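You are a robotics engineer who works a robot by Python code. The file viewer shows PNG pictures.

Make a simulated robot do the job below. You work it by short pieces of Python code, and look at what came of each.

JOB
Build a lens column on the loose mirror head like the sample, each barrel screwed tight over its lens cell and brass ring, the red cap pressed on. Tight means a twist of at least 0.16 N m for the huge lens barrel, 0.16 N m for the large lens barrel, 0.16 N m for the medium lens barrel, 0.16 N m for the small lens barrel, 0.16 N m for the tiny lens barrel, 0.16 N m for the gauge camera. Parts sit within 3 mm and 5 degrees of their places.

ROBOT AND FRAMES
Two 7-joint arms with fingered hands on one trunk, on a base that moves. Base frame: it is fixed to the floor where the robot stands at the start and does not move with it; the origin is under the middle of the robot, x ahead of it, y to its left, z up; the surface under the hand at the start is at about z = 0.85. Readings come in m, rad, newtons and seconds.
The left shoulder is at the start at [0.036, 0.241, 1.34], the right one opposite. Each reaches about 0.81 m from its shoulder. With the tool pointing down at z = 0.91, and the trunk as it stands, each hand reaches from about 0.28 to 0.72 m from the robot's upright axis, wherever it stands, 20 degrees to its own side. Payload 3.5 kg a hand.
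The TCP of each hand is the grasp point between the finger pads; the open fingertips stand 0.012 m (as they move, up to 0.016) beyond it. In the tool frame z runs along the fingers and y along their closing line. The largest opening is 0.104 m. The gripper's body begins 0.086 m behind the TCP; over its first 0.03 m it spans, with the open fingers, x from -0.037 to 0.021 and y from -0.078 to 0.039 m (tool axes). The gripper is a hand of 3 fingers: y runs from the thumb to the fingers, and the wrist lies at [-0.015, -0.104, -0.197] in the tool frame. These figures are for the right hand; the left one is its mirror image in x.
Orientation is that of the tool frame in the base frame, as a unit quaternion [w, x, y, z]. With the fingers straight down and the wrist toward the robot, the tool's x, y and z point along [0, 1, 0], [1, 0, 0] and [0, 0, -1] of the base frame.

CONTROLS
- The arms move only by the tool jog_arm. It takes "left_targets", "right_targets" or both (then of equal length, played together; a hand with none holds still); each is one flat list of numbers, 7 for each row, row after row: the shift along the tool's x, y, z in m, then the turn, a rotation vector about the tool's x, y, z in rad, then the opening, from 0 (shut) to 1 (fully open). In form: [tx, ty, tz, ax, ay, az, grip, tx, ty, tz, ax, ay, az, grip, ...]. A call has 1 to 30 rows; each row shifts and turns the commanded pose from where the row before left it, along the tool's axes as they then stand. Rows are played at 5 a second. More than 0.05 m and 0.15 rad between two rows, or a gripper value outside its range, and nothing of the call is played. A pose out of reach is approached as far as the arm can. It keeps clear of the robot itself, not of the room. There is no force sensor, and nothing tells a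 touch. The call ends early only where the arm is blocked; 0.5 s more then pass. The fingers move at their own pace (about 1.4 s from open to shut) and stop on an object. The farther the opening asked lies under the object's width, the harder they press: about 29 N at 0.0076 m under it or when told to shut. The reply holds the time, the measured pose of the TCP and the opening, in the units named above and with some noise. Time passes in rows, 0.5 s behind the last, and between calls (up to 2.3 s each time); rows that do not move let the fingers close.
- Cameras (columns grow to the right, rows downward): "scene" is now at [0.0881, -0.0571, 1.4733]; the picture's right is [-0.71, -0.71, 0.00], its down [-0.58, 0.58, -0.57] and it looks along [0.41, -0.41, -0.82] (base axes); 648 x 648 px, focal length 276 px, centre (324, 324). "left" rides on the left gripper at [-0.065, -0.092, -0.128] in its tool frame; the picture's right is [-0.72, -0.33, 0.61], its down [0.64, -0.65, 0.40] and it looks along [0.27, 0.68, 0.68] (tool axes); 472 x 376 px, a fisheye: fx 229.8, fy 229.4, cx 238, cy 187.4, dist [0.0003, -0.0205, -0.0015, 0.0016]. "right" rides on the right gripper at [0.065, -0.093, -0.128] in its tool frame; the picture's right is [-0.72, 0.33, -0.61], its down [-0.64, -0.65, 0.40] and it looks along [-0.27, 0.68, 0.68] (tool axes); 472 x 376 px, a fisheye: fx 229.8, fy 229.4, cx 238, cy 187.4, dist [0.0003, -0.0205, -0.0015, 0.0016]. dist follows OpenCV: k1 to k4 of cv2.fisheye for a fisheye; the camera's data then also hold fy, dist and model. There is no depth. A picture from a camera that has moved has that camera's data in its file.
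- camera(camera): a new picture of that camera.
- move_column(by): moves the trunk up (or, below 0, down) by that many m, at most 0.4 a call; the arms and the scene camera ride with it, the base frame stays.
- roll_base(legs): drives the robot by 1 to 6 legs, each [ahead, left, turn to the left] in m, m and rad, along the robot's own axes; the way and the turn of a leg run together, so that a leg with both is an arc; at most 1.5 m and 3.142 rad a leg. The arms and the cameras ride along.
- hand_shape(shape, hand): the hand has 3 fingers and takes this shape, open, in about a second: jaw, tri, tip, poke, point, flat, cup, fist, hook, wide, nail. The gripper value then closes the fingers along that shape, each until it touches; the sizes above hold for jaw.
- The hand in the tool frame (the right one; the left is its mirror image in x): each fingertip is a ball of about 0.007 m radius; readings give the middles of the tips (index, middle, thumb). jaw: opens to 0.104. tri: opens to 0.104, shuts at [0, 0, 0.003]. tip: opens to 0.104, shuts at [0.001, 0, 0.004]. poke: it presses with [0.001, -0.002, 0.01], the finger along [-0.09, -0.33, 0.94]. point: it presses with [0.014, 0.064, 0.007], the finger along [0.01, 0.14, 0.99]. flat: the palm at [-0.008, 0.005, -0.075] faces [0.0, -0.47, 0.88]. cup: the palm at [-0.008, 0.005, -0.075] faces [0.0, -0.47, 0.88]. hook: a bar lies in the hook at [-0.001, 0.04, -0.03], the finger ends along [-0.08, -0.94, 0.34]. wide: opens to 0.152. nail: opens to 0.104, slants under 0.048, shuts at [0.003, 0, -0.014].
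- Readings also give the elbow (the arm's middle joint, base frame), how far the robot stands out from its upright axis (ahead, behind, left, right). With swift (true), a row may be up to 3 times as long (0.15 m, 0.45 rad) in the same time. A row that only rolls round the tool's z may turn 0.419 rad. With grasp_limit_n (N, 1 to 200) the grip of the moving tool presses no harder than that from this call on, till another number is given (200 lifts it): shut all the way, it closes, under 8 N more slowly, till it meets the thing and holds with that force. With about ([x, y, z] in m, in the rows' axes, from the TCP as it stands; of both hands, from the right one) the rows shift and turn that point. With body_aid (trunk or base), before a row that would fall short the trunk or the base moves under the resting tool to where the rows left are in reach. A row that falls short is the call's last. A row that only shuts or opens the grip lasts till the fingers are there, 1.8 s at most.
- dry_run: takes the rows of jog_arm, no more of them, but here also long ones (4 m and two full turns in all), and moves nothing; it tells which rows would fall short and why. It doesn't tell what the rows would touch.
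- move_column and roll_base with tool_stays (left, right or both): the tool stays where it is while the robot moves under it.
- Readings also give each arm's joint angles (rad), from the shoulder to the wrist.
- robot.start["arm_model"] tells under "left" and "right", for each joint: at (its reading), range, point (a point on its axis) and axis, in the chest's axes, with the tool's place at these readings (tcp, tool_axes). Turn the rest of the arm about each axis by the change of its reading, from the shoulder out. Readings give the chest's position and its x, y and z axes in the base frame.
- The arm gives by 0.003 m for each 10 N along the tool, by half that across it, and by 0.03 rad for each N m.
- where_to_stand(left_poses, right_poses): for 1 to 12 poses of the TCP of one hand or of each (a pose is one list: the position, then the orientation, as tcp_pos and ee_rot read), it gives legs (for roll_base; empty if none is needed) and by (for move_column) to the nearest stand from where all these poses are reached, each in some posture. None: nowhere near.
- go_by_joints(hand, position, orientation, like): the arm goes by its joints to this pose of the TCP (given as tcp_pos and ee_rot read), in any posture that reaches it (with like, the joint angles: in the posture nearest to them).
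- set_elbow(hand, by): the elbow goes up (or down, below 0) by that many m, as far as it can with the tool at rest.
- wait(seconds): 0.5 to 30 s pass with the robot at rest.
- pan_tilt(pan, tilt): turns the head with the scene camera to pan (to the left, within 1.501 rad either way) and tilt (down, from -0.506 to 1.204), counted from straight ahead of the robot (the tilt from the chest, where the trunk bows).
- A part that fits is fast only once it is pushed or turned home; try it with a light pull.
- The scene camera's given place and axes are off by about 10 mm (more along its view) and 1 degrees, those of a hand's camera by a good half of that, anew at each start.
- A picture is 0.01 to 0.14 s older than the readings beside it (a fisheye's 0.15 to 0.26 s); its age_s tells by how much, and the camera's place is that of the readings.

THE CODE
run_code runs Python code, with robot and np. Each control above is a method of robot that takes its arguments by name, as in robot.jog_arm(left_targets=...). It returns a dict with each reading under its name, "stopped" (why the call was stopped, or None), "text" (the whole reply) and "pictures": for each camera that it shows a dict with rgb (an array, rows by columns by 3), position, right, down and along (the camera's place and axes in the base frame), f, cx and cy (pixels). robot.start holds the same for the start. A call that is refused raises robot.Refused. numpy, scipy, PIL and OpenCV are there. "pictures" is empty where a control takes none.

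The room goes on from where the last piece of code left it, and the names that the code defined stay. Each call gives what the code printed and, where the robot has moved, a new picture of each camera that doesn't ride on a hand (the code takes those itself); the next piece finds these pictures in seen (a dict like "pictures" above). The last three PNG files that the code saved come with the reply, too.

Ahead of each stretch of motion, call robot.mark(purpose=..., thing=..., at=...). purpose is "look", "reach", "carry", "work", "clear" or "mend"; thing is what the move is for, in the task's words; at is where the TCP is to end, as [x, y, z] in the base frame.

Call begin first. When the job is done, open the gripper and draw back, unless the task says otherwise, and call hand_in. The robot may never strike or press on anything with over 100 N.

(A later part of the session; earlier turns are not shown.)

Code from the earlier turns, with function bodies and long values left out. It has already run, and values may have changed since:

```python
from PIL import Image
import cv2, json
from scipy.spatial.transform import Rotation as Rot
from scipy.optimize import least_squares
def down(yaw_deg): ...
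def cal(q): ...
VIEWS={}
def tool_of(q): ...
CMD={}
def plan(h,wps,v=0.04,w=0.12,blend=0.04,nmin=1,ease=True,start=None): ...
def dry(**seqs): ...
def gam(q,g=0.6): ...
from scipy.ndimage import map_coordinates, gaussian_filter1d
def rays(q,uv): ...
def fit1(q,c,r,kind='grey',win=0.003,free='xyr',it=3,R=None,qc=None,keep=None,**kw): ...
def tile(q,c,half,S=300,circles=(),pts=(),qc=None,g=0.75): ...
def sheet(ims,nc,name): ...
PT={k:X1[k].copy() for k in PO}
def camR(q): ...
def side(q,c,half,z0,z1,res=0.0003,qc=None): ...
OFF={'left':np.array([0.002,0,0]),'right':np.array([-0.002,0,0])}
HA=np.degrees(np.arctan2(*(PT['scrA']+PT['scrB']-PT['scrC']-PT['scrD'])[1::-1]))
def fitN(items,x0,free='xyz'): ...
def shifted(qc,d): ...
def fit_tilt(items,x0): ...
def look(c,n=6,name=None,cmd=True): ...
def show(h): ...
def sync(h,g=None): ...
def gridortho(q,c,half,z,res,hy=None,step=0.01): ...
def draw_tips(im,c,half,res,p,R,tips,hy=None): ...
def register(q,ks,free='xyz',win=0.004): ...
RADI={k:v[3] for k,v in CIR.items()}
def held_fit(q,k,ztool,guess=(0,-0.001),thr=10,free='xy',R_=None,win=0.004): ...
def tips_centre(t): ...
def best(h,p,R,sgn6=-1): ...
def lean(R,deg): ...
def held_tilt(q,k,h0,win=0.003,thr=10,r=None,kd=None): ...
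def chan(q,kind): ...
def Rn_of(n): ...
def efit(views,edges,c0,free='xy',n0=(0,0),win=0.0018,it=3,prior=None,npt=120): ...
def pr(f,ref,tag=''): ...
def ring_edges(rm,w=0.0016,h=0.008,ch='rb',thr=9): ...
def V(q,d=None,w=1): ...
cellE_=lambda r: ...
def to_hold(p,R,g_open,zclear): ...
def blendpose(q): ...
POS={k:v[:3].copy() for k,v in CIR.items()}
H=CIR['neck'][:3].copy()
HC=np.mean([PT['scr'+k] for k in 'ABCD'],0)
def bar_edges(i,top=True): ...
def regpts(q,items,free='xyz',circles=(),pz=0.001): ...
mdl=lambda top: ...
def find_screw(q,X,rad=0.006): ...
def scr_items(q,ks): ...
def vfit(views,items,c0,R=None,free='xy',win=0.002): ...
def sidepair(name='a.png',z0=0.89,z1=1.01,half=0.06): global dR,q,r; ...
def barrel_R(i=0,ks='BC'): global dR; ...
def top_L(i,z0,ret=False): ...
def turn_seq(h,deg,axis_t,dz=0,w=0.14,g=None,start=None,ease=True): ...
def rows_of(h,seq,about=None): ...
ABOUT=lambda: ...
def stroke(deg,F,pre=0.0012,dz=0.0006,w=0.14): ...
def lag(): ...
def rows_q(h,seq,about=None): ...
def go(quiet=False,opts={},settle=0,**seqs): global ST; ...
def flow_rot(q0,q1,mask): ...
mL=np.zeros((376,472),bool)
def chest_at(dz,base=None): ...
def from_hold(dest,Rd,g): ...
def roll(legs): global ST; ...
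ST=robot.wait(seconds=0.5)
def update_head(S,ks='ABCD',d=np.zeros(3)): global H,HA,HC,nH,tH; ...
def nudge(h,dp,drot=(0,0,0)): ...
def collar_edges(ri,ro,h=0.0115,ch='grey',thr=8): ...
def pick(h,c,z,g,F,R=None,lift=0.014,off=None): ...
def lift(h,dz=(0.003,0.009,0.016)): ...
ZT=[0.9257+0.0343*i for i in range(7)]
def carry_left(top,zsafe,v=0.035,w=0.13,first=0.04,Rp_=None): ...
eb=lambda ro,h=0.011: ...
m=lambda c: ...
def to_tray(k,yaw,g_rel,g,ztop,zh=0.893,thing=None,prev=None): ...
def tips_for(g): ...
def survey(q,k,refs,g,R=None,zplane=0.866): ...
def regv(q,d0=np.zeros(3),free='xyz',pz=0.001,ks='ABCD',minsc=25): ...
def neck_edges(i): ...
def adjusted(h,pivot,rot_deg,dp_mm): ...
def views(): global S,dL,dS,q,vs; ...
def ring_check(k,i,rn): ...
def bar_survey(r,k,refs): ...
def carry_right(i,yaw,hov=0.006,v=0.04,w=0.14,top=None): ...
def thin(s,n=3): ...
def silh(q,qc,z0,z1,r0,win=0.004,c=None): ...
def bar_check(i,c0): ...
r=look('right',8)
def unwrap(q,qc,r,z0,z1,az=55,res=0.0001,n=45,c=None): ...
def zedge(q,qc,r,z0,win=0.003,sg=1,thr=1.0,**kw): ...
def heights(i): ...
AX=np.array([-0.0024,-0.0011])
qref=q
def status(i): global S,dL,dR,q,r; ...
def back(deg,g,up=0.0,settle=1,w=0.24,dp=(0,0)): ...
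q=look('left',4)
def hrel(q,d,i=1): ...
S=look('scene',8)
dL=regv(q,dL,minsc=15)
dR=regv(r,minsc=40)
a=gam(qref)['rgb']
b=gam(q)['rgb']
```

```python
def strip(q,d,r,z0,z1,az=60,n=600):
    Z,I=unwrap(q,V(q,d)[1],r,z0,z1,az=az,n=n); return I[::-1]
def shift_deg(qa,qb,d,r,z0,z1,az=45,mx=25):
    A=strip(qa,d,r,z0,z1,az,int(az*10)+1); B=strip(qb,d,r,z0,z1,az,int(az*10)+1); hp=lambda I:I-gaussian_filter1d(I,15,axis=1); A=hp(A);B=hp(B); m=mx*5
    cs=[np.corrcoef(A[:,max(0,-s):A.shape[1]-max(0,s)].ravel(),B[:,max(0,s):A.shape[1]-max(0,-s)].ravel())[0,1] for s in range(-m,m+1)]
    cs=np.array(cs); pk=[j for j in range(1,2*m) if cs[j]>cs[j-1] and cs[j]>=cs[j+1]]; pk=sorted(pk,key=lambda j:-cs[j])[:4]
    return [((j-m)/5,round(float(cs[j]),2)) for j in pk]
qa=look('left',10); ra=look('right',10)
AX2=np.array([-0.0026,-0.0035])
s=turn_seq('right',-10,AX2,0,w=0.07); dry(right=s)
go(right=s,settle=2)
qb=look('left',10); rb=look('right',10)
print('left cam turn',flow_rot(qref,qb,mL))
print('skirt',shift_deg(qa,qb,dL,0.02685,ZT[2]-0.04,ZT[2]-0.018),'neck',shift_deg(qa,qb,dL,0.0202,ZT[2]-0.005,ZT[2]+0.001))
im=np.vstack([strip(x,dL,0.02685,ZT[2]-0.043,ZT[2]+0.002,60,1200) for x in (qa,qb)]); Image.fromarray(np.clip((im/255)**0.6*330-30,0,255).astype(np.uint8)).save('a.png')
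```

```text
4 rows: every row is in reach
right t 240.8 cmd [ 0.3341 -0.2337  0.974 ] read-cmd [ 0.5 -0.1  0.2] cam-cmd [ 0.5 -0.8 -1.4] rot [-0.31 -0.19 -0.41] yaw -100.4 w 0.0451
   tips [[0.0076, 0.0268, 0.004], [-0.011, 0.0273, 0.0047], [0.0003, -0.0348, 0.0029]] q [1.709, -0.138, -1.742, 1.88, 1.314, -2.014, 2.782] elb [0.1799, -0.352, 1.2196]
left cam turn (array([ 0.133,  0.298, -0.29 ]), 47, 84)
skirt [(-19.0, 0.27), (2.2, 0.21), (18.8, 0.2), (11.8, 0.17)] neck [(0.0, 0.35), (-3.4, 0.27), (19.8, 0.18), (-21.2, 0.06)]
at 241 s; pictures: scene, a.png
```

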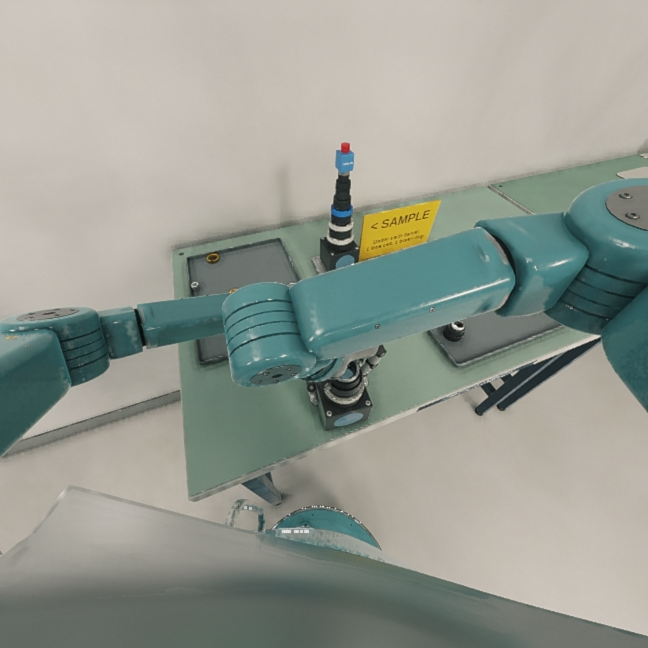

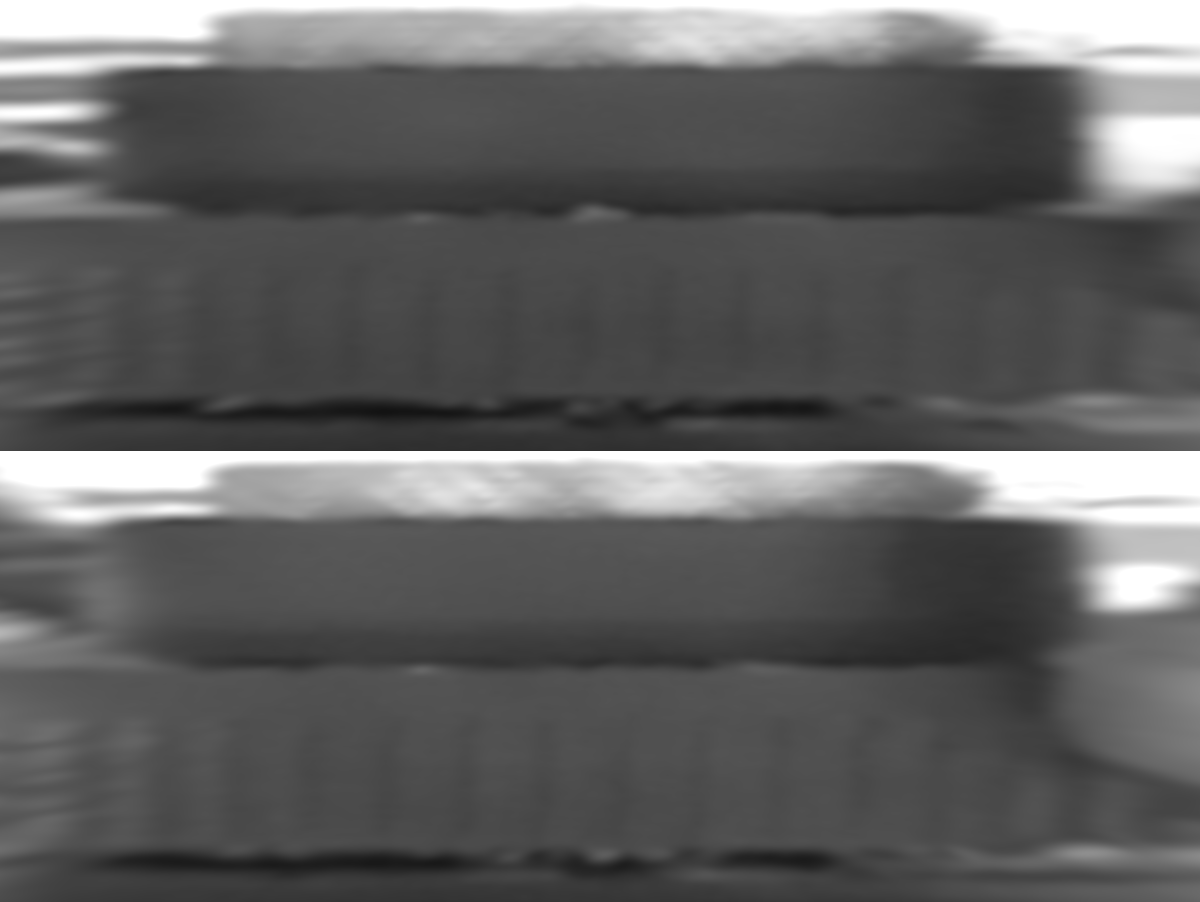

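```python
AX=np.array([-0.0024,-0.0005])
back(285,0.65,up=0.0006,dp=(0,0.0018),settle=2)
r=look('right',8); q=look('left',8); S=look('scene',8)
update_head(S,'ACD'); dL=regv(q,dL,minsc=15); dR=regv(r,minsc=40); hrel(q,dL); print('left cam turn',flow_rot(qref,q,mL))
p,R,g=CMD['right']
f=efit([V(r,dR)],bar_edges(1)[:1],np.array([H[0],H[1],ZT[2]+0.0005]),'xy',win=.002); print('in tool',np.round(R.T@(f['c']+dR-p)*1e3,1)); pr(f,H,'barrel top'); print('head axis in tool',np.round(R.T@(H+dR-p)*1e3,1))
```

```text
head [ 0.3315 -0.2321  0.9215] yaw -28.1 ['A', 'D'] res 0.01
left reg [ 0.42 -1.04 -0.46] 0.38 {'A': (24, 34), 'B': (17, 46), 'C': (0, 1), 'D': (12, 13)}
right reg [1.72 2.33 0.98] 0.48 {'A': (24, 115), 'B': (24, 102), 'C': (8, 24), 'D': (2, 4)}
neck foot 0.96 (21, np.float64(0.19)) top 0.89 (8, np.float64(0.22)) collar foot -0.74 (34, np.float64(0.31))
left cam turn (array([ 0.065,  0.369, -0.268]), 55, 84)
in tool [ -3.2  -1.3 -21.1]
barrel top [-0.73 -0.31 69.13] tilt [0. 0.] bias 0.0 dr 0.0 n 63 rms 0.35
head axis in tool [-3.4 -2.  48. ]
at 247 s; pictures: scene
```

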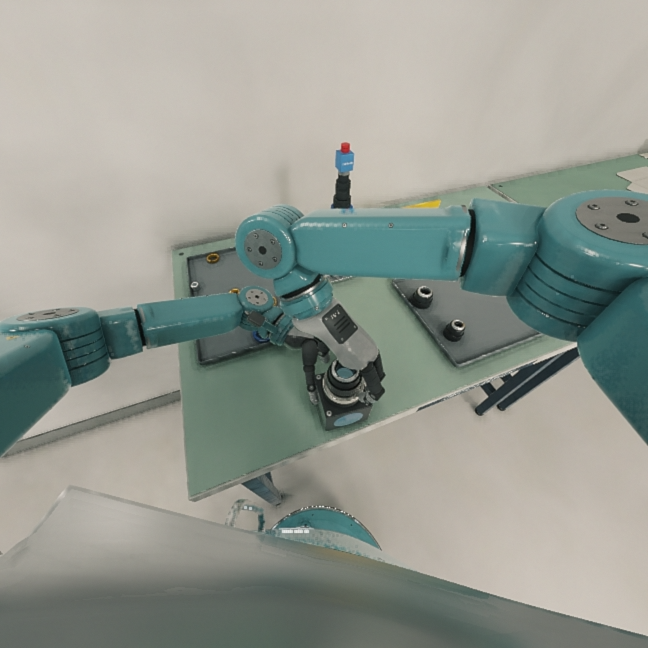

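```python
qref=q; rref=r
mF=np.zeros_like(mL); mF[60:150,232:300]=1; mF[110:200,360:400]=1
nudge('right',(0,0,0))
p,R,g=CMD['right']; p1=p+R@np.array([-0.0006,0,0])
s=[(p1,R,0.0),(p1-[0,0,0.0007],R,0.0)]; s+=turn_seq('right',-195,AX,-0.0007,w=0.14,start=list(s[-1])); print(len(s))
go(right=s,opts=dict(grasp_limit_n=14),settle=1)
def status(i,show_=True):
    global r,q,S,dR,dL
    r=look('right',6); q=look('left',8); dL=regv(q,dL,minsc=15)
    hrel(q,dL,i); print('left cam turn',flow_rot(qref,q,mL),flow_rot(qref,q,mF))
    sheet([tile(r,np.array([H[0],H[1],ZT[i]+0.01]),0.075,600),side(q,H,0.06,ZT[i]-0.045,ZT[i]+0.075,0.0002,qc=V(q,dL)[1])],2,'a.png')
status(1)
```

```text
28
right t 253.8 cmd [ 0.3328 -0.228   0.9732] read-cmd [ 1.5 -1.  -0. ] cam-cmd [ 1.2 -2.2  0.4] rot [-0.24 -0.17 -0.19] yaw -10.2 w 0.0459
   tips [[0.0055, 0.0305, 0.0041], [-0.0115, 0.0303, 0.004], [-0.0007, -0.0332, 0.0031]] q [1.71, 0.368, -1.775, 2.307, 0.812, -1.204, 1.34] elb [0.053, -0.4387, 1.2158]
left reg [ 0.59 -0.86 -0.36] 0.41 {'A': (24, 38), 'B': (17, 42), 'C': (0, 1), 'D': (12, 16)}
neck foot -0.19 (13, np.float64(0.32)) top 1.09 (14, np.float64(0.06)) collar foot -0.78 (33, np.float64(0.3))
left cam turn (array([ 0.013, -0.012, -0.007]), 70, 79) (array([0.047, 0.002, 0.013]), 14, 43)
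at 254 s; pictures: scene, a.png
```

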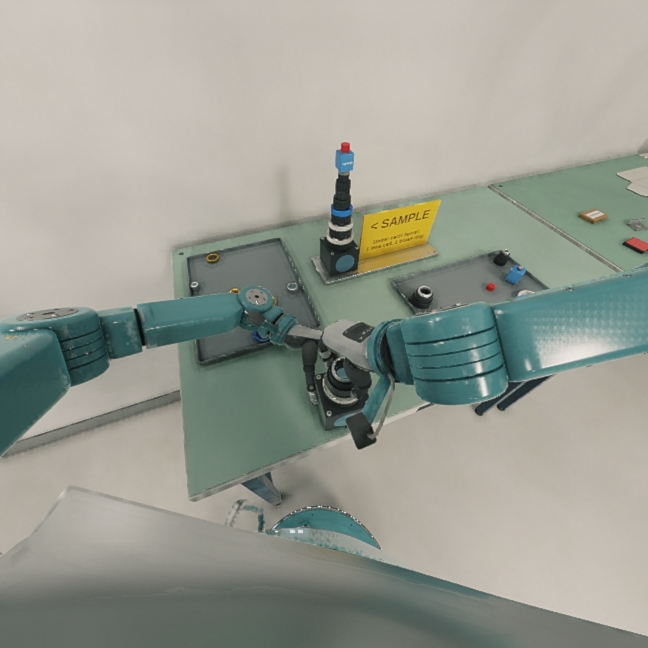

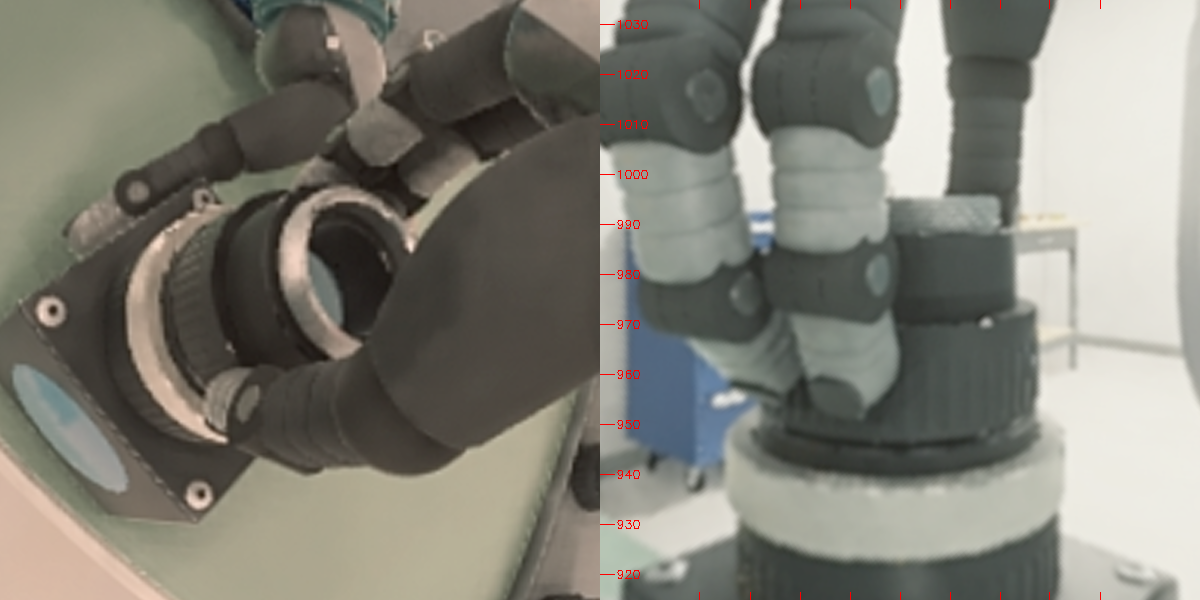

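```python
def more(deg,dz=0.0002,w=0.14):
    return go(right=turn_seq('right',-deg,AX,-dz,w=w),settle=2)
more(85,0.0003); status(1)
```

```text
right t 256.7 cmd [ 0.3342 -0.231   0.9729] read-cmd [ 1.4  0.3 -0.3] cam-cmd [ 0.1 -1.6  0.4] rot [-0.25 -0.13 -0.67] yaw -95.7 w 0.0451
   tips [[0.0065, 0.0301, 0.0045], [-0.0115, 0.0303, 0.004], [0.0012, -0.0318, 0.0027]] q [1.696, -0.127, -1.735, 1.92, 1.267, -2.014, 2.724] elb [0.1768, -0.3528, 1.2161]
left reg [ 1.21 -0.37  0.22] 0.36 {'A': (24, 38), 'B': (18, 47), 'C': (0, 1), 'D': (14, 23)}
neck foot -0.32 (10, np.float64(0.2)) top 0.27 (40, np.float64(0.1)) collar foot -1.12 (34, np.float64(0.27))
left cam turn (array([ 0.131, -0.023,  0.057]), 68, 79) (array([0.176, 0.043, 0.043]), 4, 40)
at 257 s; pictures: scene, a.png
```

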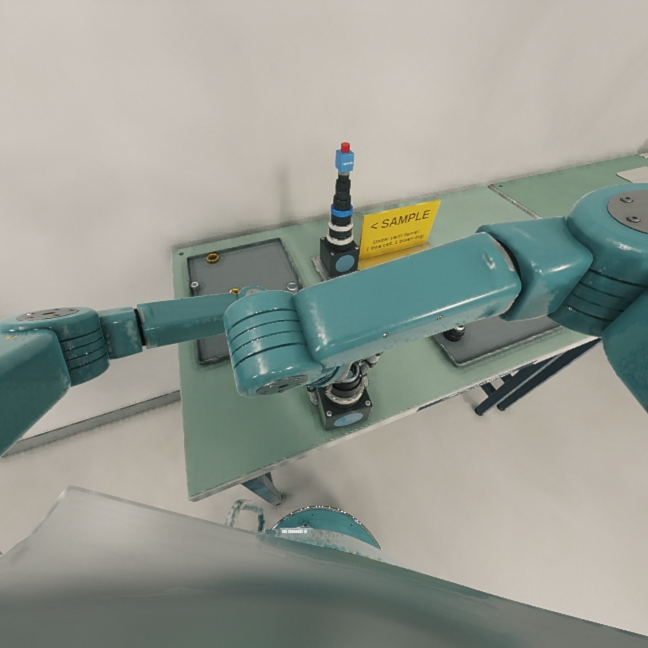

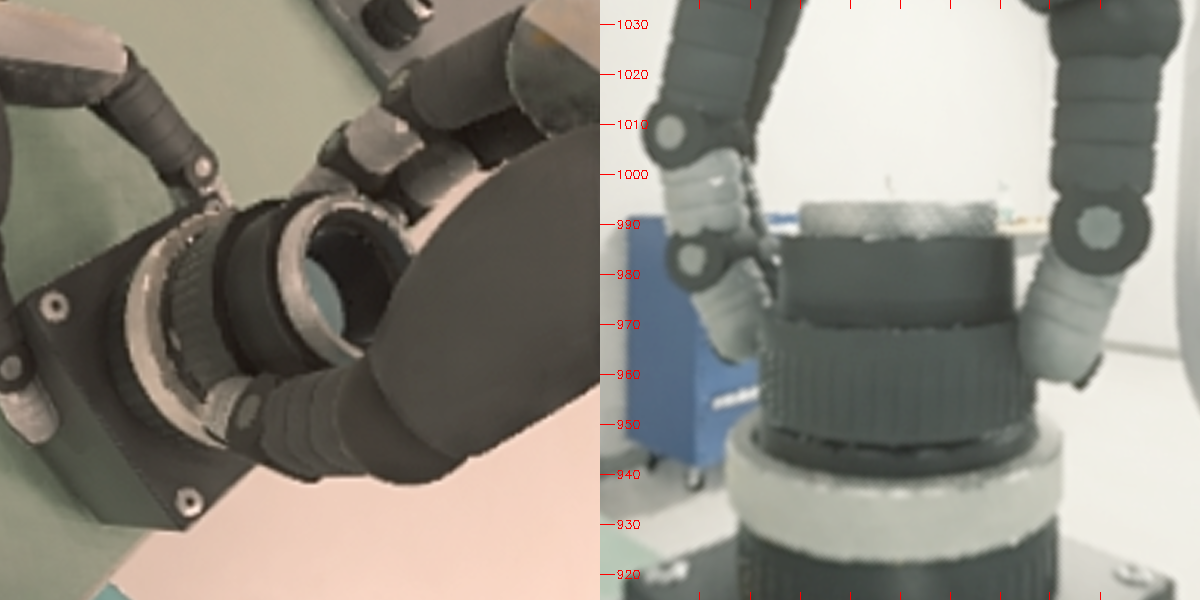

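```python
back(280,0.65,up=0.0005,settle=1)
qref=look('left',8)
p,R,g=CMD['right']
s=[(p,R,0.0),(p-[0,0,0.0005],R,0.0)]; s+=turn_seq('right',-195,AX,-0.0004,w=0.14,start=list(s[-1]))
go(right=s,opts=dict(grasp_limit_n=14),settle=1)
status(1)
```

```text
right t 270.1 cmd [ 0.3328 -0.228   0.9725] read-cmd [ 1.8 -1.2  0.2] cam-cmd [ 0.9 -1.8  1.3] rot [ 0.17 -0.47 -0.2 ] yaw -10.2 w 0.0444
   tips [[0.0074, 0.028, 0.004], [-0.0103, 0.0287, 0.0038], [0.0018, -0.0331, 0.0028]] q [1.74, 0.367, -1.806, 2.309, 0.808, -1.171, 1.368] elb [0.0524, -0.4381, 1.224]
left reg [ 0.84 -0.14  0.41] 0.35 {'A': (23, 34), 'B': (17, 44), 'C': (0, 1), 'D': (14, 28)}
neck foot -0.47 (3, np.float64(0.21)) top -0.53 (13, np.float64(0.23)) collar foot -1.02 (35, np.float64(0.29))
left cam turn (array([0.092, 0.008, 0.01 ]), 48, 74) (array([ 0.144, -0.042,  0.131]), 11, 42)
at 270 s; pictures: scene, a.png
```

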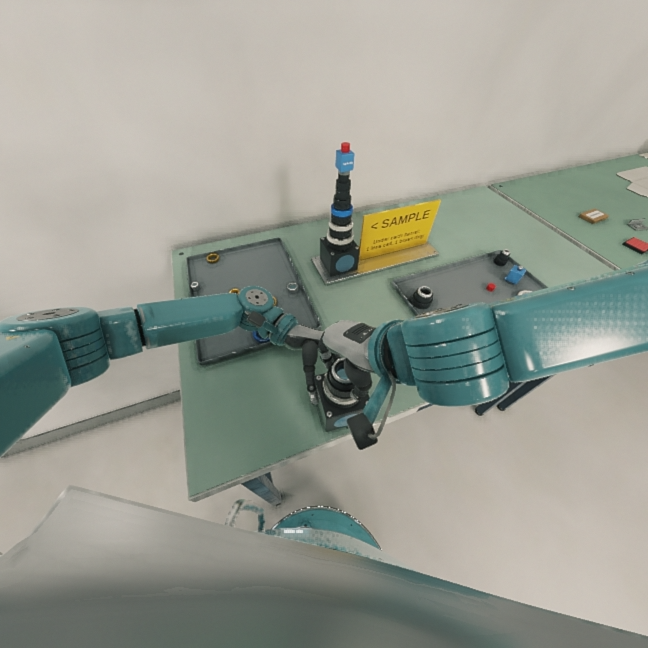

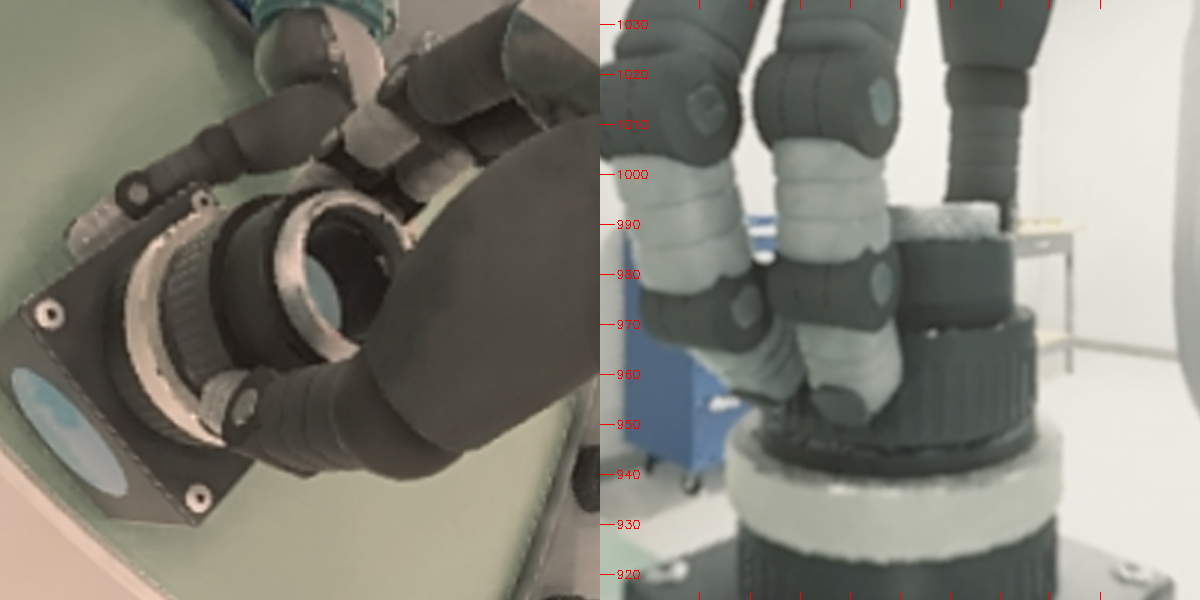

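```python
more(80,0.0002); status(1)
```

```text
right t 272.8 cmd [ 0.3343 -0.2308  0.9723] read-cmd [ 3.7 -0.1  1.3] cam-cmd [ 3.  -2.1  1.5] rot [-0.31 -0.73  0.01] yaw -90.0 w 0.042
   tips [[0.0074, 0.0247, 0.0037], [-0.0103, 0.0289, 0.0039], [0.004, -0.0311, 0.0036]] q [1.677, -0.106, -1.731, 1.957, 1.189, -2.004, 2.639] elb [0.1721, -0.3583, 1.2084]
left reg [-0.45  0.12 -0.03] 0.78 {'A': (22, 37), 'B': (17, 49), 'C': (0, 1), 'D': (14, 24)}
neck foot 4.61 (18, np.float64(0.15)) top -0.15 (24, np.float64(0.2)) collar foot -0.68 (43, np.float64(0.24))
left cam turn (array([-0.064, -0.203, -0.743]), 16, 74) (array([ 0.489, -0.365,  0.103]), 1, 44)
at 273 s; pictures: scene, a.png
```

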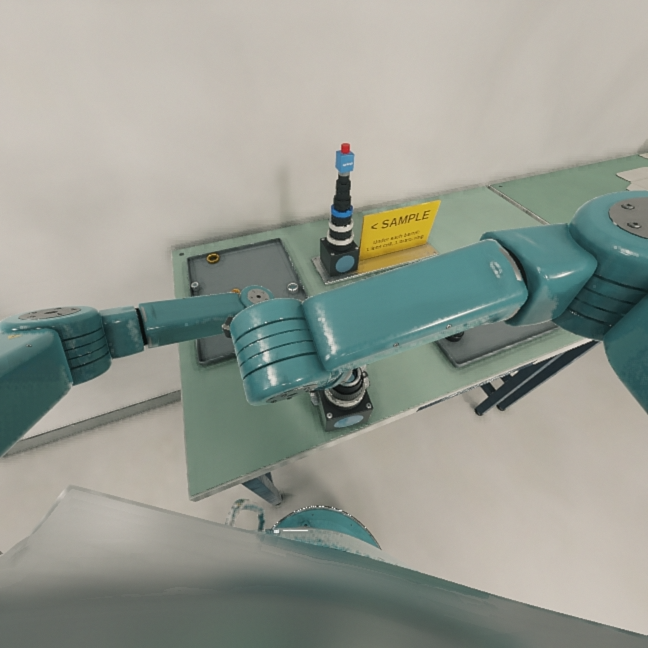

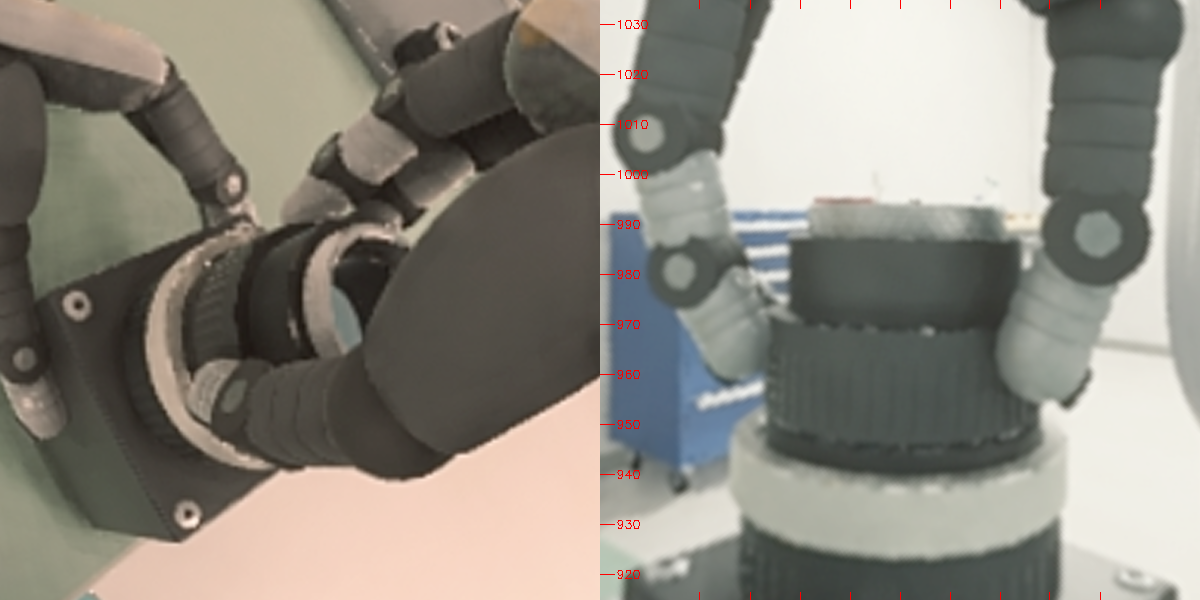

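```python
qa=look('left',10); ra2=look('right',10); Sa=look('scene',8); ta=ST['text']
p,R,g=CMD['right']
robot.mark(purpose="clear",thing="large lens barrel",at=[float(v) for v in p])
go(right=[(p,R,0.68)],settle=2); show('left')
qb=look('left',10); rb2=look('right',10); S=look('scene',8)
print('left',flow_rot(qa,qb,mL))
sheet([cv2.resize(gam(x)['rgb'],(944,752),interpolation=cv2.INTER_CUBIC) for x in (ra2,rb2,qa,qb)],2,'a.png')
```

```text
right t 274.6 cmd [ 0.3343 -0.2308  0.9723] read-cmd [ 0.1 -0.7 -0.3] cam-cmd [ 0.6 -2.  -1.7] rot [-0.22 -0.22 -0.42] yaw -90.4 w 0.0723
   tips [[0.0066, 0.0427, 0.0036], [-0.011, 0.0429, 0.0038], [-0.0003, -0.0432, 0.0034]] q [1.674, -0.106, -1.731, 1.958, 1.199, -2.012, 2.648] elb [0.173, -0.359, 1.2098]
left t 274.6 cmd [ 0.3466 -0.24    0.888 ] read-cmd [ 0.6  1.  -0.1] cam-cmd [ 0.3  0.8 -0.4] rot [-0.    0.08 -0.31] yaw -112.8 w 0.0875
   tips [[-0.0069, 0.0477, 0.005], [0.0099, 0.0443, 0.0052], [0.0, -0.0471, 0.0035]] q [1.004, 0.607, -1.419, 1.367, 2.475, -1.033, -0.464] elb [0.5855, 0.0415, 1.0551]
left (array([ 0.15 , -0.14 ,  0.381]), 26, 75)
at 275 s; pictures: scene, a.png
```

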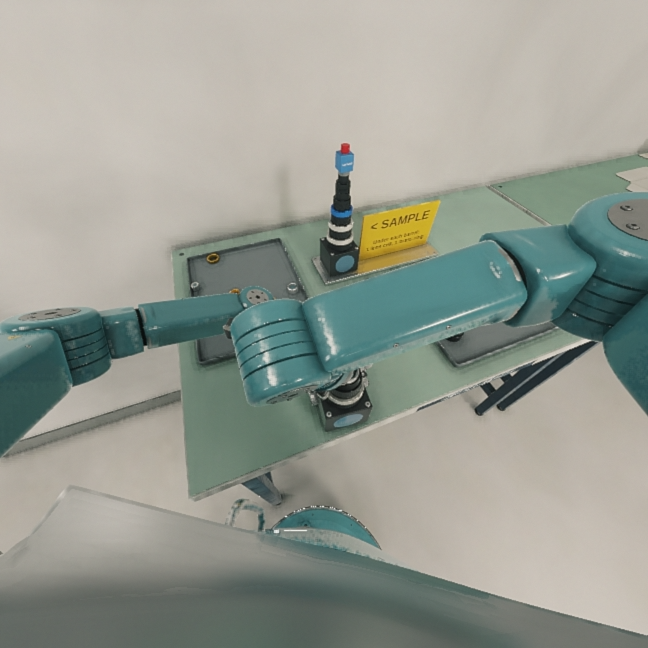

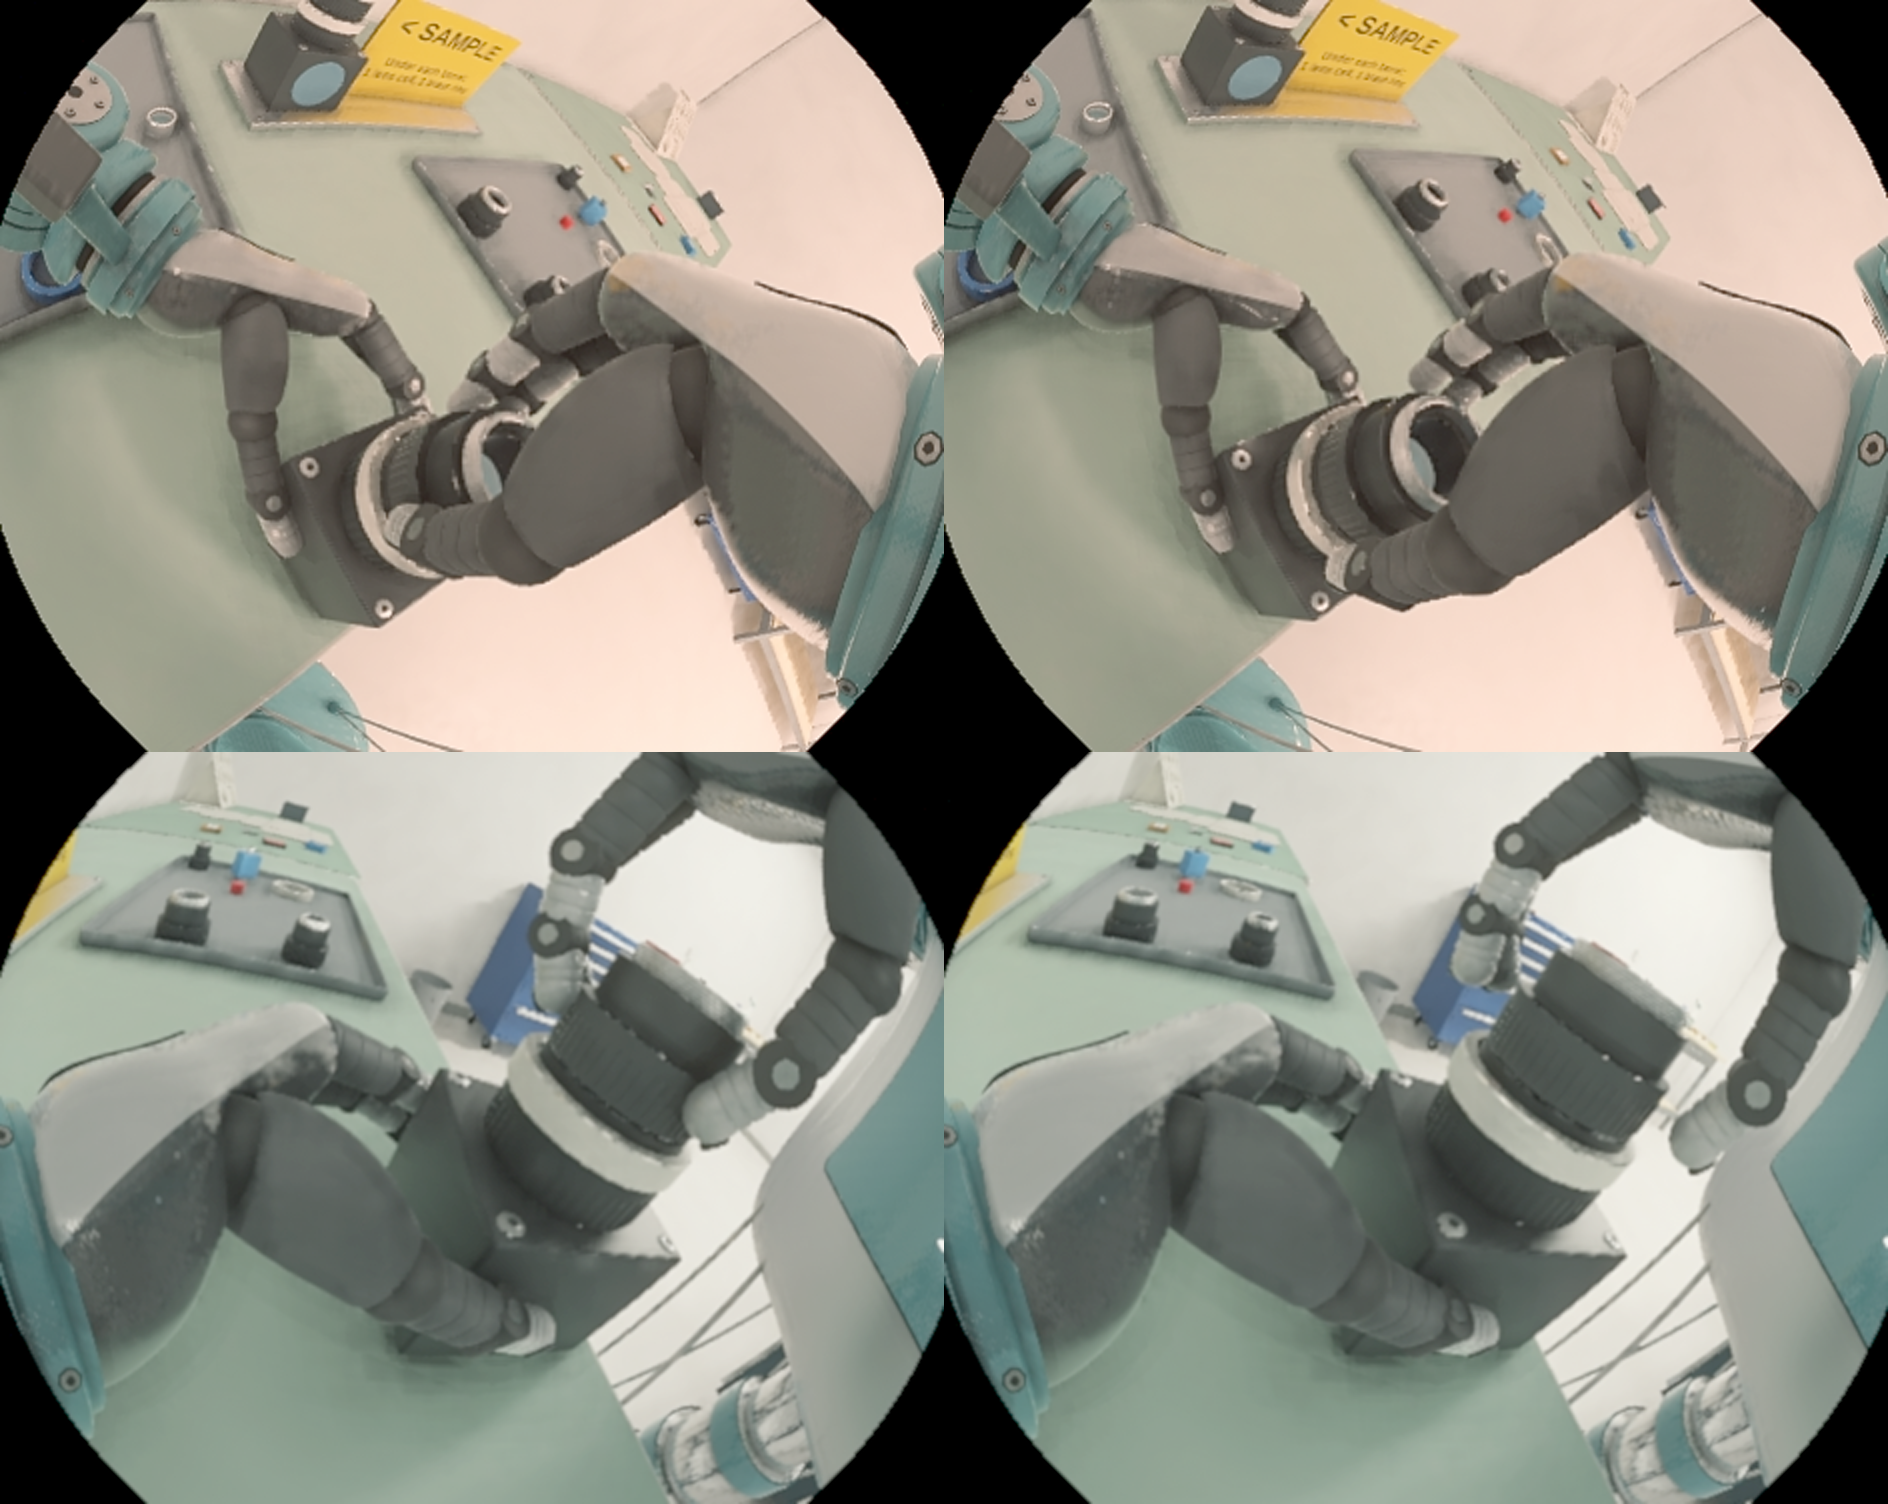

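```python
def flow6(q0,q1,mask,h='right'):
    """rigid motion of the hand from q0 to q1 (rotation in deg, shift of the TCP in mm), features on the table plane or far"""
    a=cv2.cvtColor(q0['rgb'],cv2.COLOR_RGB2GRAY);b=cv2.cvtColor(q1['rgb'],cv2.COLOR_RGB2GRAY)
    P0=cv2.goodFeaturesToTrack(a,300,0.01,4,mask=mask.astype(np.uint8)); P1,st,er=cv2.calcOpticalFlowPyrLK(a,b,P0,None,winSize=(11,11),maxLevel=2)
    Pb,sb,_=cv2.calcOpticalFlowPyrLK(b,a,P1,None,winSize=(11,11),maxLevel=2); ok=(st[:,0]==1)&(np.linalg.norm(Pb-P0,axis=2)[:,0]<0.25)
    qc=cal(q0); Rc=camR(qc); d0=rays(q0,P0[ok,0]+.5)@Rc.T; d1=rays(q1,P1[ok,0]+.5)@Rc.T; o=qc['position']; tcp=tool_of(q0)[0]
    t=np.where(d0[:,2]<-0.02,(0.86-o[2])/np.minimum(d0[:,2],-0.02),4.); X=o+d0*t[:,None]
    off=(X[:,:2]@np.array([0.927,-0.375])<0.33)|(X[:,:2]@np.array([0.927,-0.375])>1.0); t=np.where(off,np.minimum(4,np.where(d0[:,2]<-0.02,-o[2]/np.minimum(d0[:,2],-0.02),4.)),t); X=o+d0*np.minimum(t,4)[:,None]
    def f(x):
        Q=Rot.from_rotvec(x[:3]); o1=tcp+x[3:]+Q.apply(o-tcp); v=X-o1; v/=np.linalg.norm(v,axis=1)[:,None]; return ((Q.apply(d1)-v)*230).ravel()
    s=least_squares(f,np.zeros(6),loss='cauchy',f_scale=0.3,x_scale=1e-3); s=least_squares(f,s.x,loss='cauchy',f_scale=0.15,x_scale=1e-3)
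    inl=np.abs(s.fun.reshape(-1,3)).max(1)<0.3; sd=np.sqrt(np.diag(np.linalg.inv(s.jac.T@s.jac)))*0.15
    print('turn',np.round(np.degrees(s.x[:3]),2),'+-%.2f'%np.degrees(sd[2]),'shift',np.round(s.x[3:]*1e3,1),inl.sum(),'/',ok.sum()); return s.x
mR=np.zeros((376,472),bool); mR[4:120,100:375]=1; mR[40:80,65:100]=1; mR[255:320,340:368]=1; mR[305:372,365:410]=1
x=flow6(ra2,rb2,mR)
F=-x[3:]/np.array([1.5e-4,1.5e-4,3e-4]); M=-x[2]/0.03; print('force on hand',np.round(F,1),'twist at TCP %.2f'%M)
x=flow6(qa,qb,mL|mF)
update_head(S,'CD')
```

```text
turn [ 0.02  0.42 -0.91] +-0.01 shift [-3.7 -0.3 -1.1] 119 / 201
force on hand [24.5  1.8  3.7] twist at TCP 0.53
turn [0.06 0.06 0.32] +-0.02 shift [ 1.4  0.1 -1.5] 53 / 99
head [ 0.3306 -0.231   0.9215] yaw -27.8 ['C', 'D'] res 0.09
at 275 s; pictures: none, as the robot has not moved
```

```python
p,R,g=CMD['right']; Rk=down(-75); pk=POS['white2']-Rk@OFF['right']
s=plan('right',[([p[0],p[1],1.022],None,None),([p[0]-0.02,p[1]-0.09,1.025],down(-85),None),([pk[0]+0.01,pk[1]+0.05,0.945],Rk,0.6),([pk[0],pk[1],0.915],Rk,0.6),([pk[0],pk[1],0.893],Rk,0.6)],v=0.04,blend=0.02)
dry(right=s+[(np.r_[pk[:2],0.864],Rk,0.6)])
robot.mark(purpose="reach",thing="white collar",at=[float(pk[0]),float(pk[1]),0.866])
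go(right=s,settle=3)
r=look('right',8); S=look('scene',8); update_head(S,'ACD')
x,uv,e=fit1(r,POS['white2'],RADI['white2'],'grey',0.004,'xy'); print(np.round((x[:3]-POS['white2'])*1e3,1),len(uv),e)
f=efit([V(r)],collar_edges(0.0237,0.029),x[:3],'xyz',win=0.002); pr(f,POS['white2'],'white2')
c=x[:3]
im=draw_tips(gridortho(r,c,0.075,0.866,0.0002),c,0.075,0.0002,c-Rk@OFF['right'],Rk,[[-a,b,cc_] for a,b,cc_ in tips_for(0.6)])
Image.fromarray(im).save('a.png'); Image.fromarray(gam(r)['rgb']).resize((1180,940),Image.BICUBIC).save('b.png')
```

```text
19 rows: every row is in reach
right t 278.9 cmd [ 0.1985 -0.7562  0.893 ] read-cmd [-2.7 -1.  -0.1] cam-cmd [-3.  -2.6  0.1] rot [-0.23 -0.26 -0.39] yaw -75.4 w 0.0644
   tips [[0.006, 0.0389, 0.0041], [-0.0108, 0.0392, 0.0037], [-0.0008, -0.0389, 0.0032]] q [1.587, 0.565, -1.958, 0.747, 1.367, -0.682, 0.803] elb [-0.0094, -0.4488, 1.1828]
head [ 0.3305 -0.2312  0.9215] yaw -28.1 ['A', 'C', 'D'] res 0.16
[3.9 3.3 0. ] 55 0.2283659913460915
white2 [4.63 4.16 1.39] tilt [0. 0.] bias 0.0 dr 0.0 n 94 rms 0.22
at 279 s; pictures: scene, a.png, b.png
```

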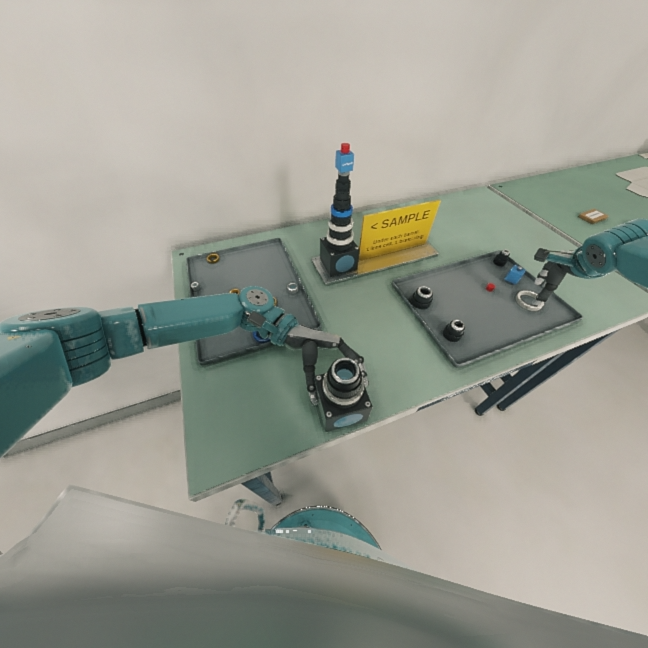

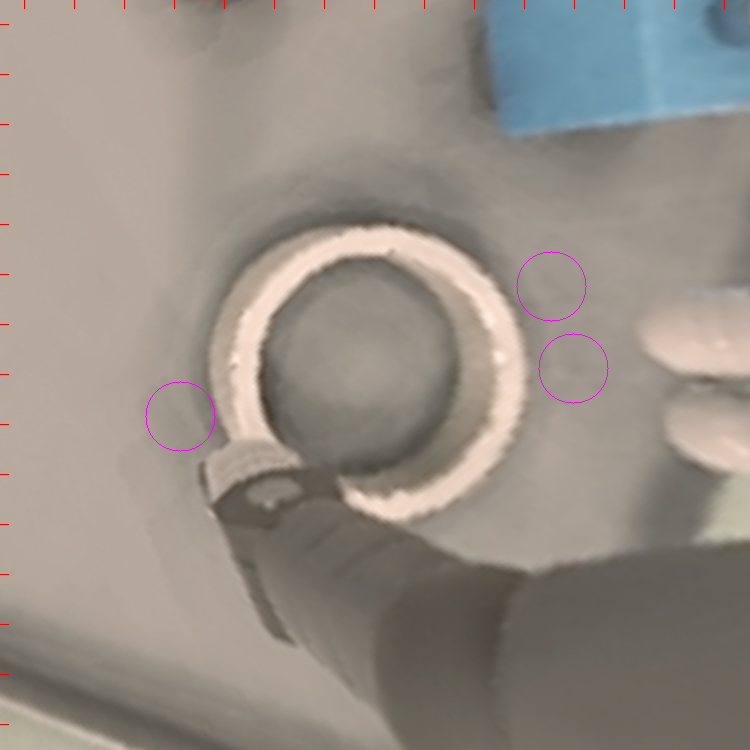

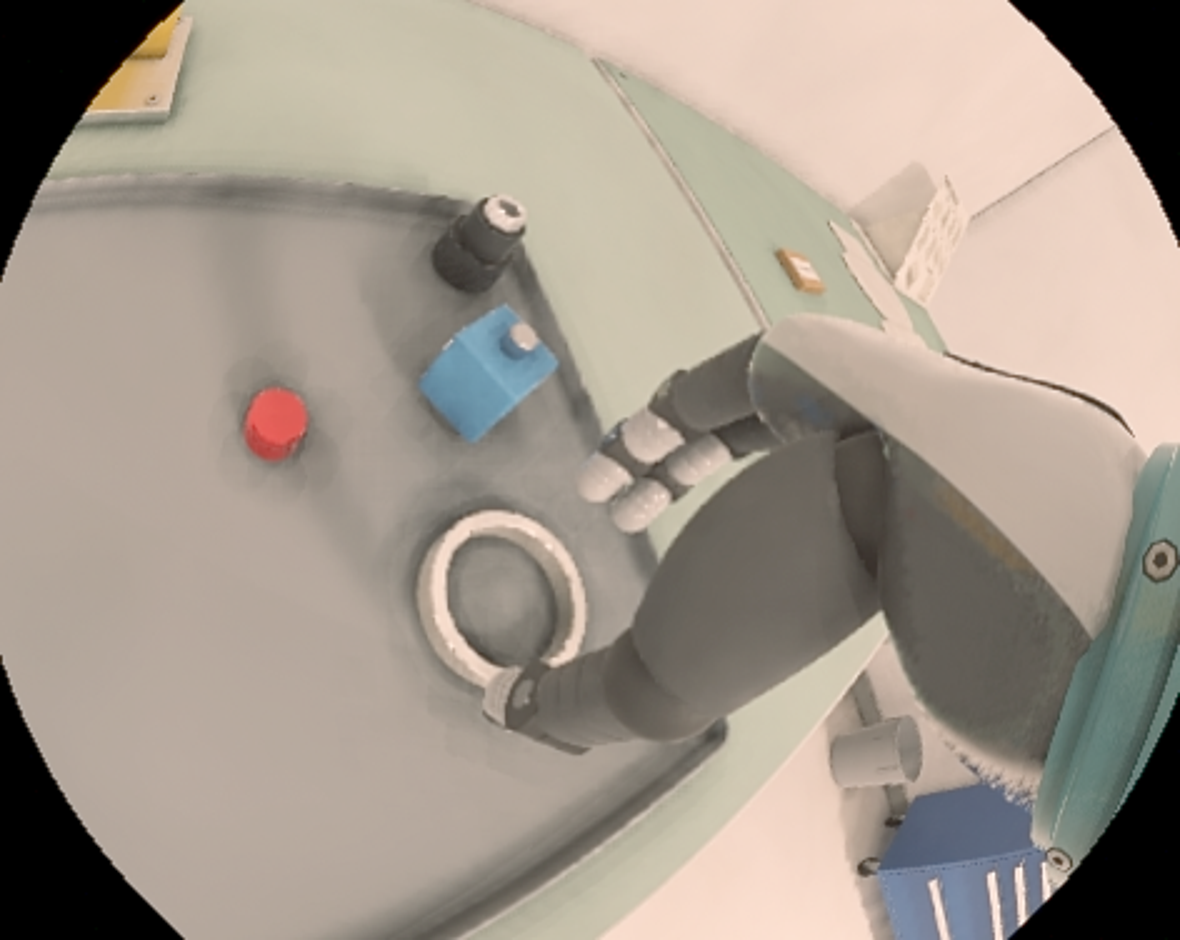

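```python
VIEWS['R40']=r
r0=pick('right',c,0.8662,0.6,8,off=np.array([-0.0026,-0.0005,0]))
robot.mark(purpose="carry",thing="white collar",at=[float(H[0]),float(H[1]),0.987])
r=lift('right'); p,R=tool_of(r)
for nm,qq in (('floor',r0),('lifted',r)):
    p,R=tool_of(qq); c0=p+R@np.array([-0.002,-0.001,-0.0005])
    for fr in ('xy','xyz','xyab'):
        f=efit([V(qq)],collar_edges(0.0237,0.029),c0,fr,win=0.003); print(nm,fr,np.round(R.T@(f['c']-p)*1e3,2),f['tilt'],f['n'],f['rms'])
print(tips_centre(r['tips']))
sheet([tile(r0,tool_of(r0)[0],0.05,600),tile(r,p,0.05,600,pts=f['pts'][0])],2,'a.png')
```

```text
right t 281.5 cmd [ 0.2031 -0.7532  0.8662] read-cmd [-1.5  0.   0.3] cam-cmd [-3.6  0.2  1. ] rot [-0.14 -0.2  -0.52] yaw -75.5 w 0.0516
   tips [[0.006, 0.0314, 0.0038], [-0.0103, 0.0318, 0.0033], [-0.0005, -0.0356, 0.0028]] q [1.525, 0.524, -1.948, 0.688, 1.353, -0.644, 0.813] elb [-0.0004, -0.4444, 1.1639]
right t 282.6 cmd [ 0.2031 -0.7532  0.8822] read-cmd [-1.9 -0.9  0.6] cam-cmd [-2.2 -1.8  0.5] rot [-0.2  -0.32 -0.46] yaw -75.5 w 0.0512
   tips [[0.006, 0.0314, 0.0038], [-0.0103, 0.0318, 0.0033], [-0.0005, -0.0356, 0.0028]] q [1.592, 0.546, -2.019, 0.75, 1.382, -0.653, 0.845] elb [-0.0029, -0.4465, 1.1795]
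floor xy [-3.19 -2.83 -0.5 ] [0. 0.] 63 0.24
floor xyz [-3.07 -3.16 -0.95] [0. 0.] 62 0.23
floor xyab [-3.19 -2.86 -0.5 ] [-0.4  0.2] 62 0.23
lifted xy [-3.37 -2.61 -0.5 ] [0. 0.] 60 0.24
lifted xyz [-3.34 -2.7  -0.61] [0. 0.] 60 0.24
lifted xyab [-3.38 -2.69 -0.5 ] [-0.6  0.2] 61 0.23
(array([-0.003 , -0.0015]), np.float64(0.0341))
at 283 s; pictures: scene, a.png
```

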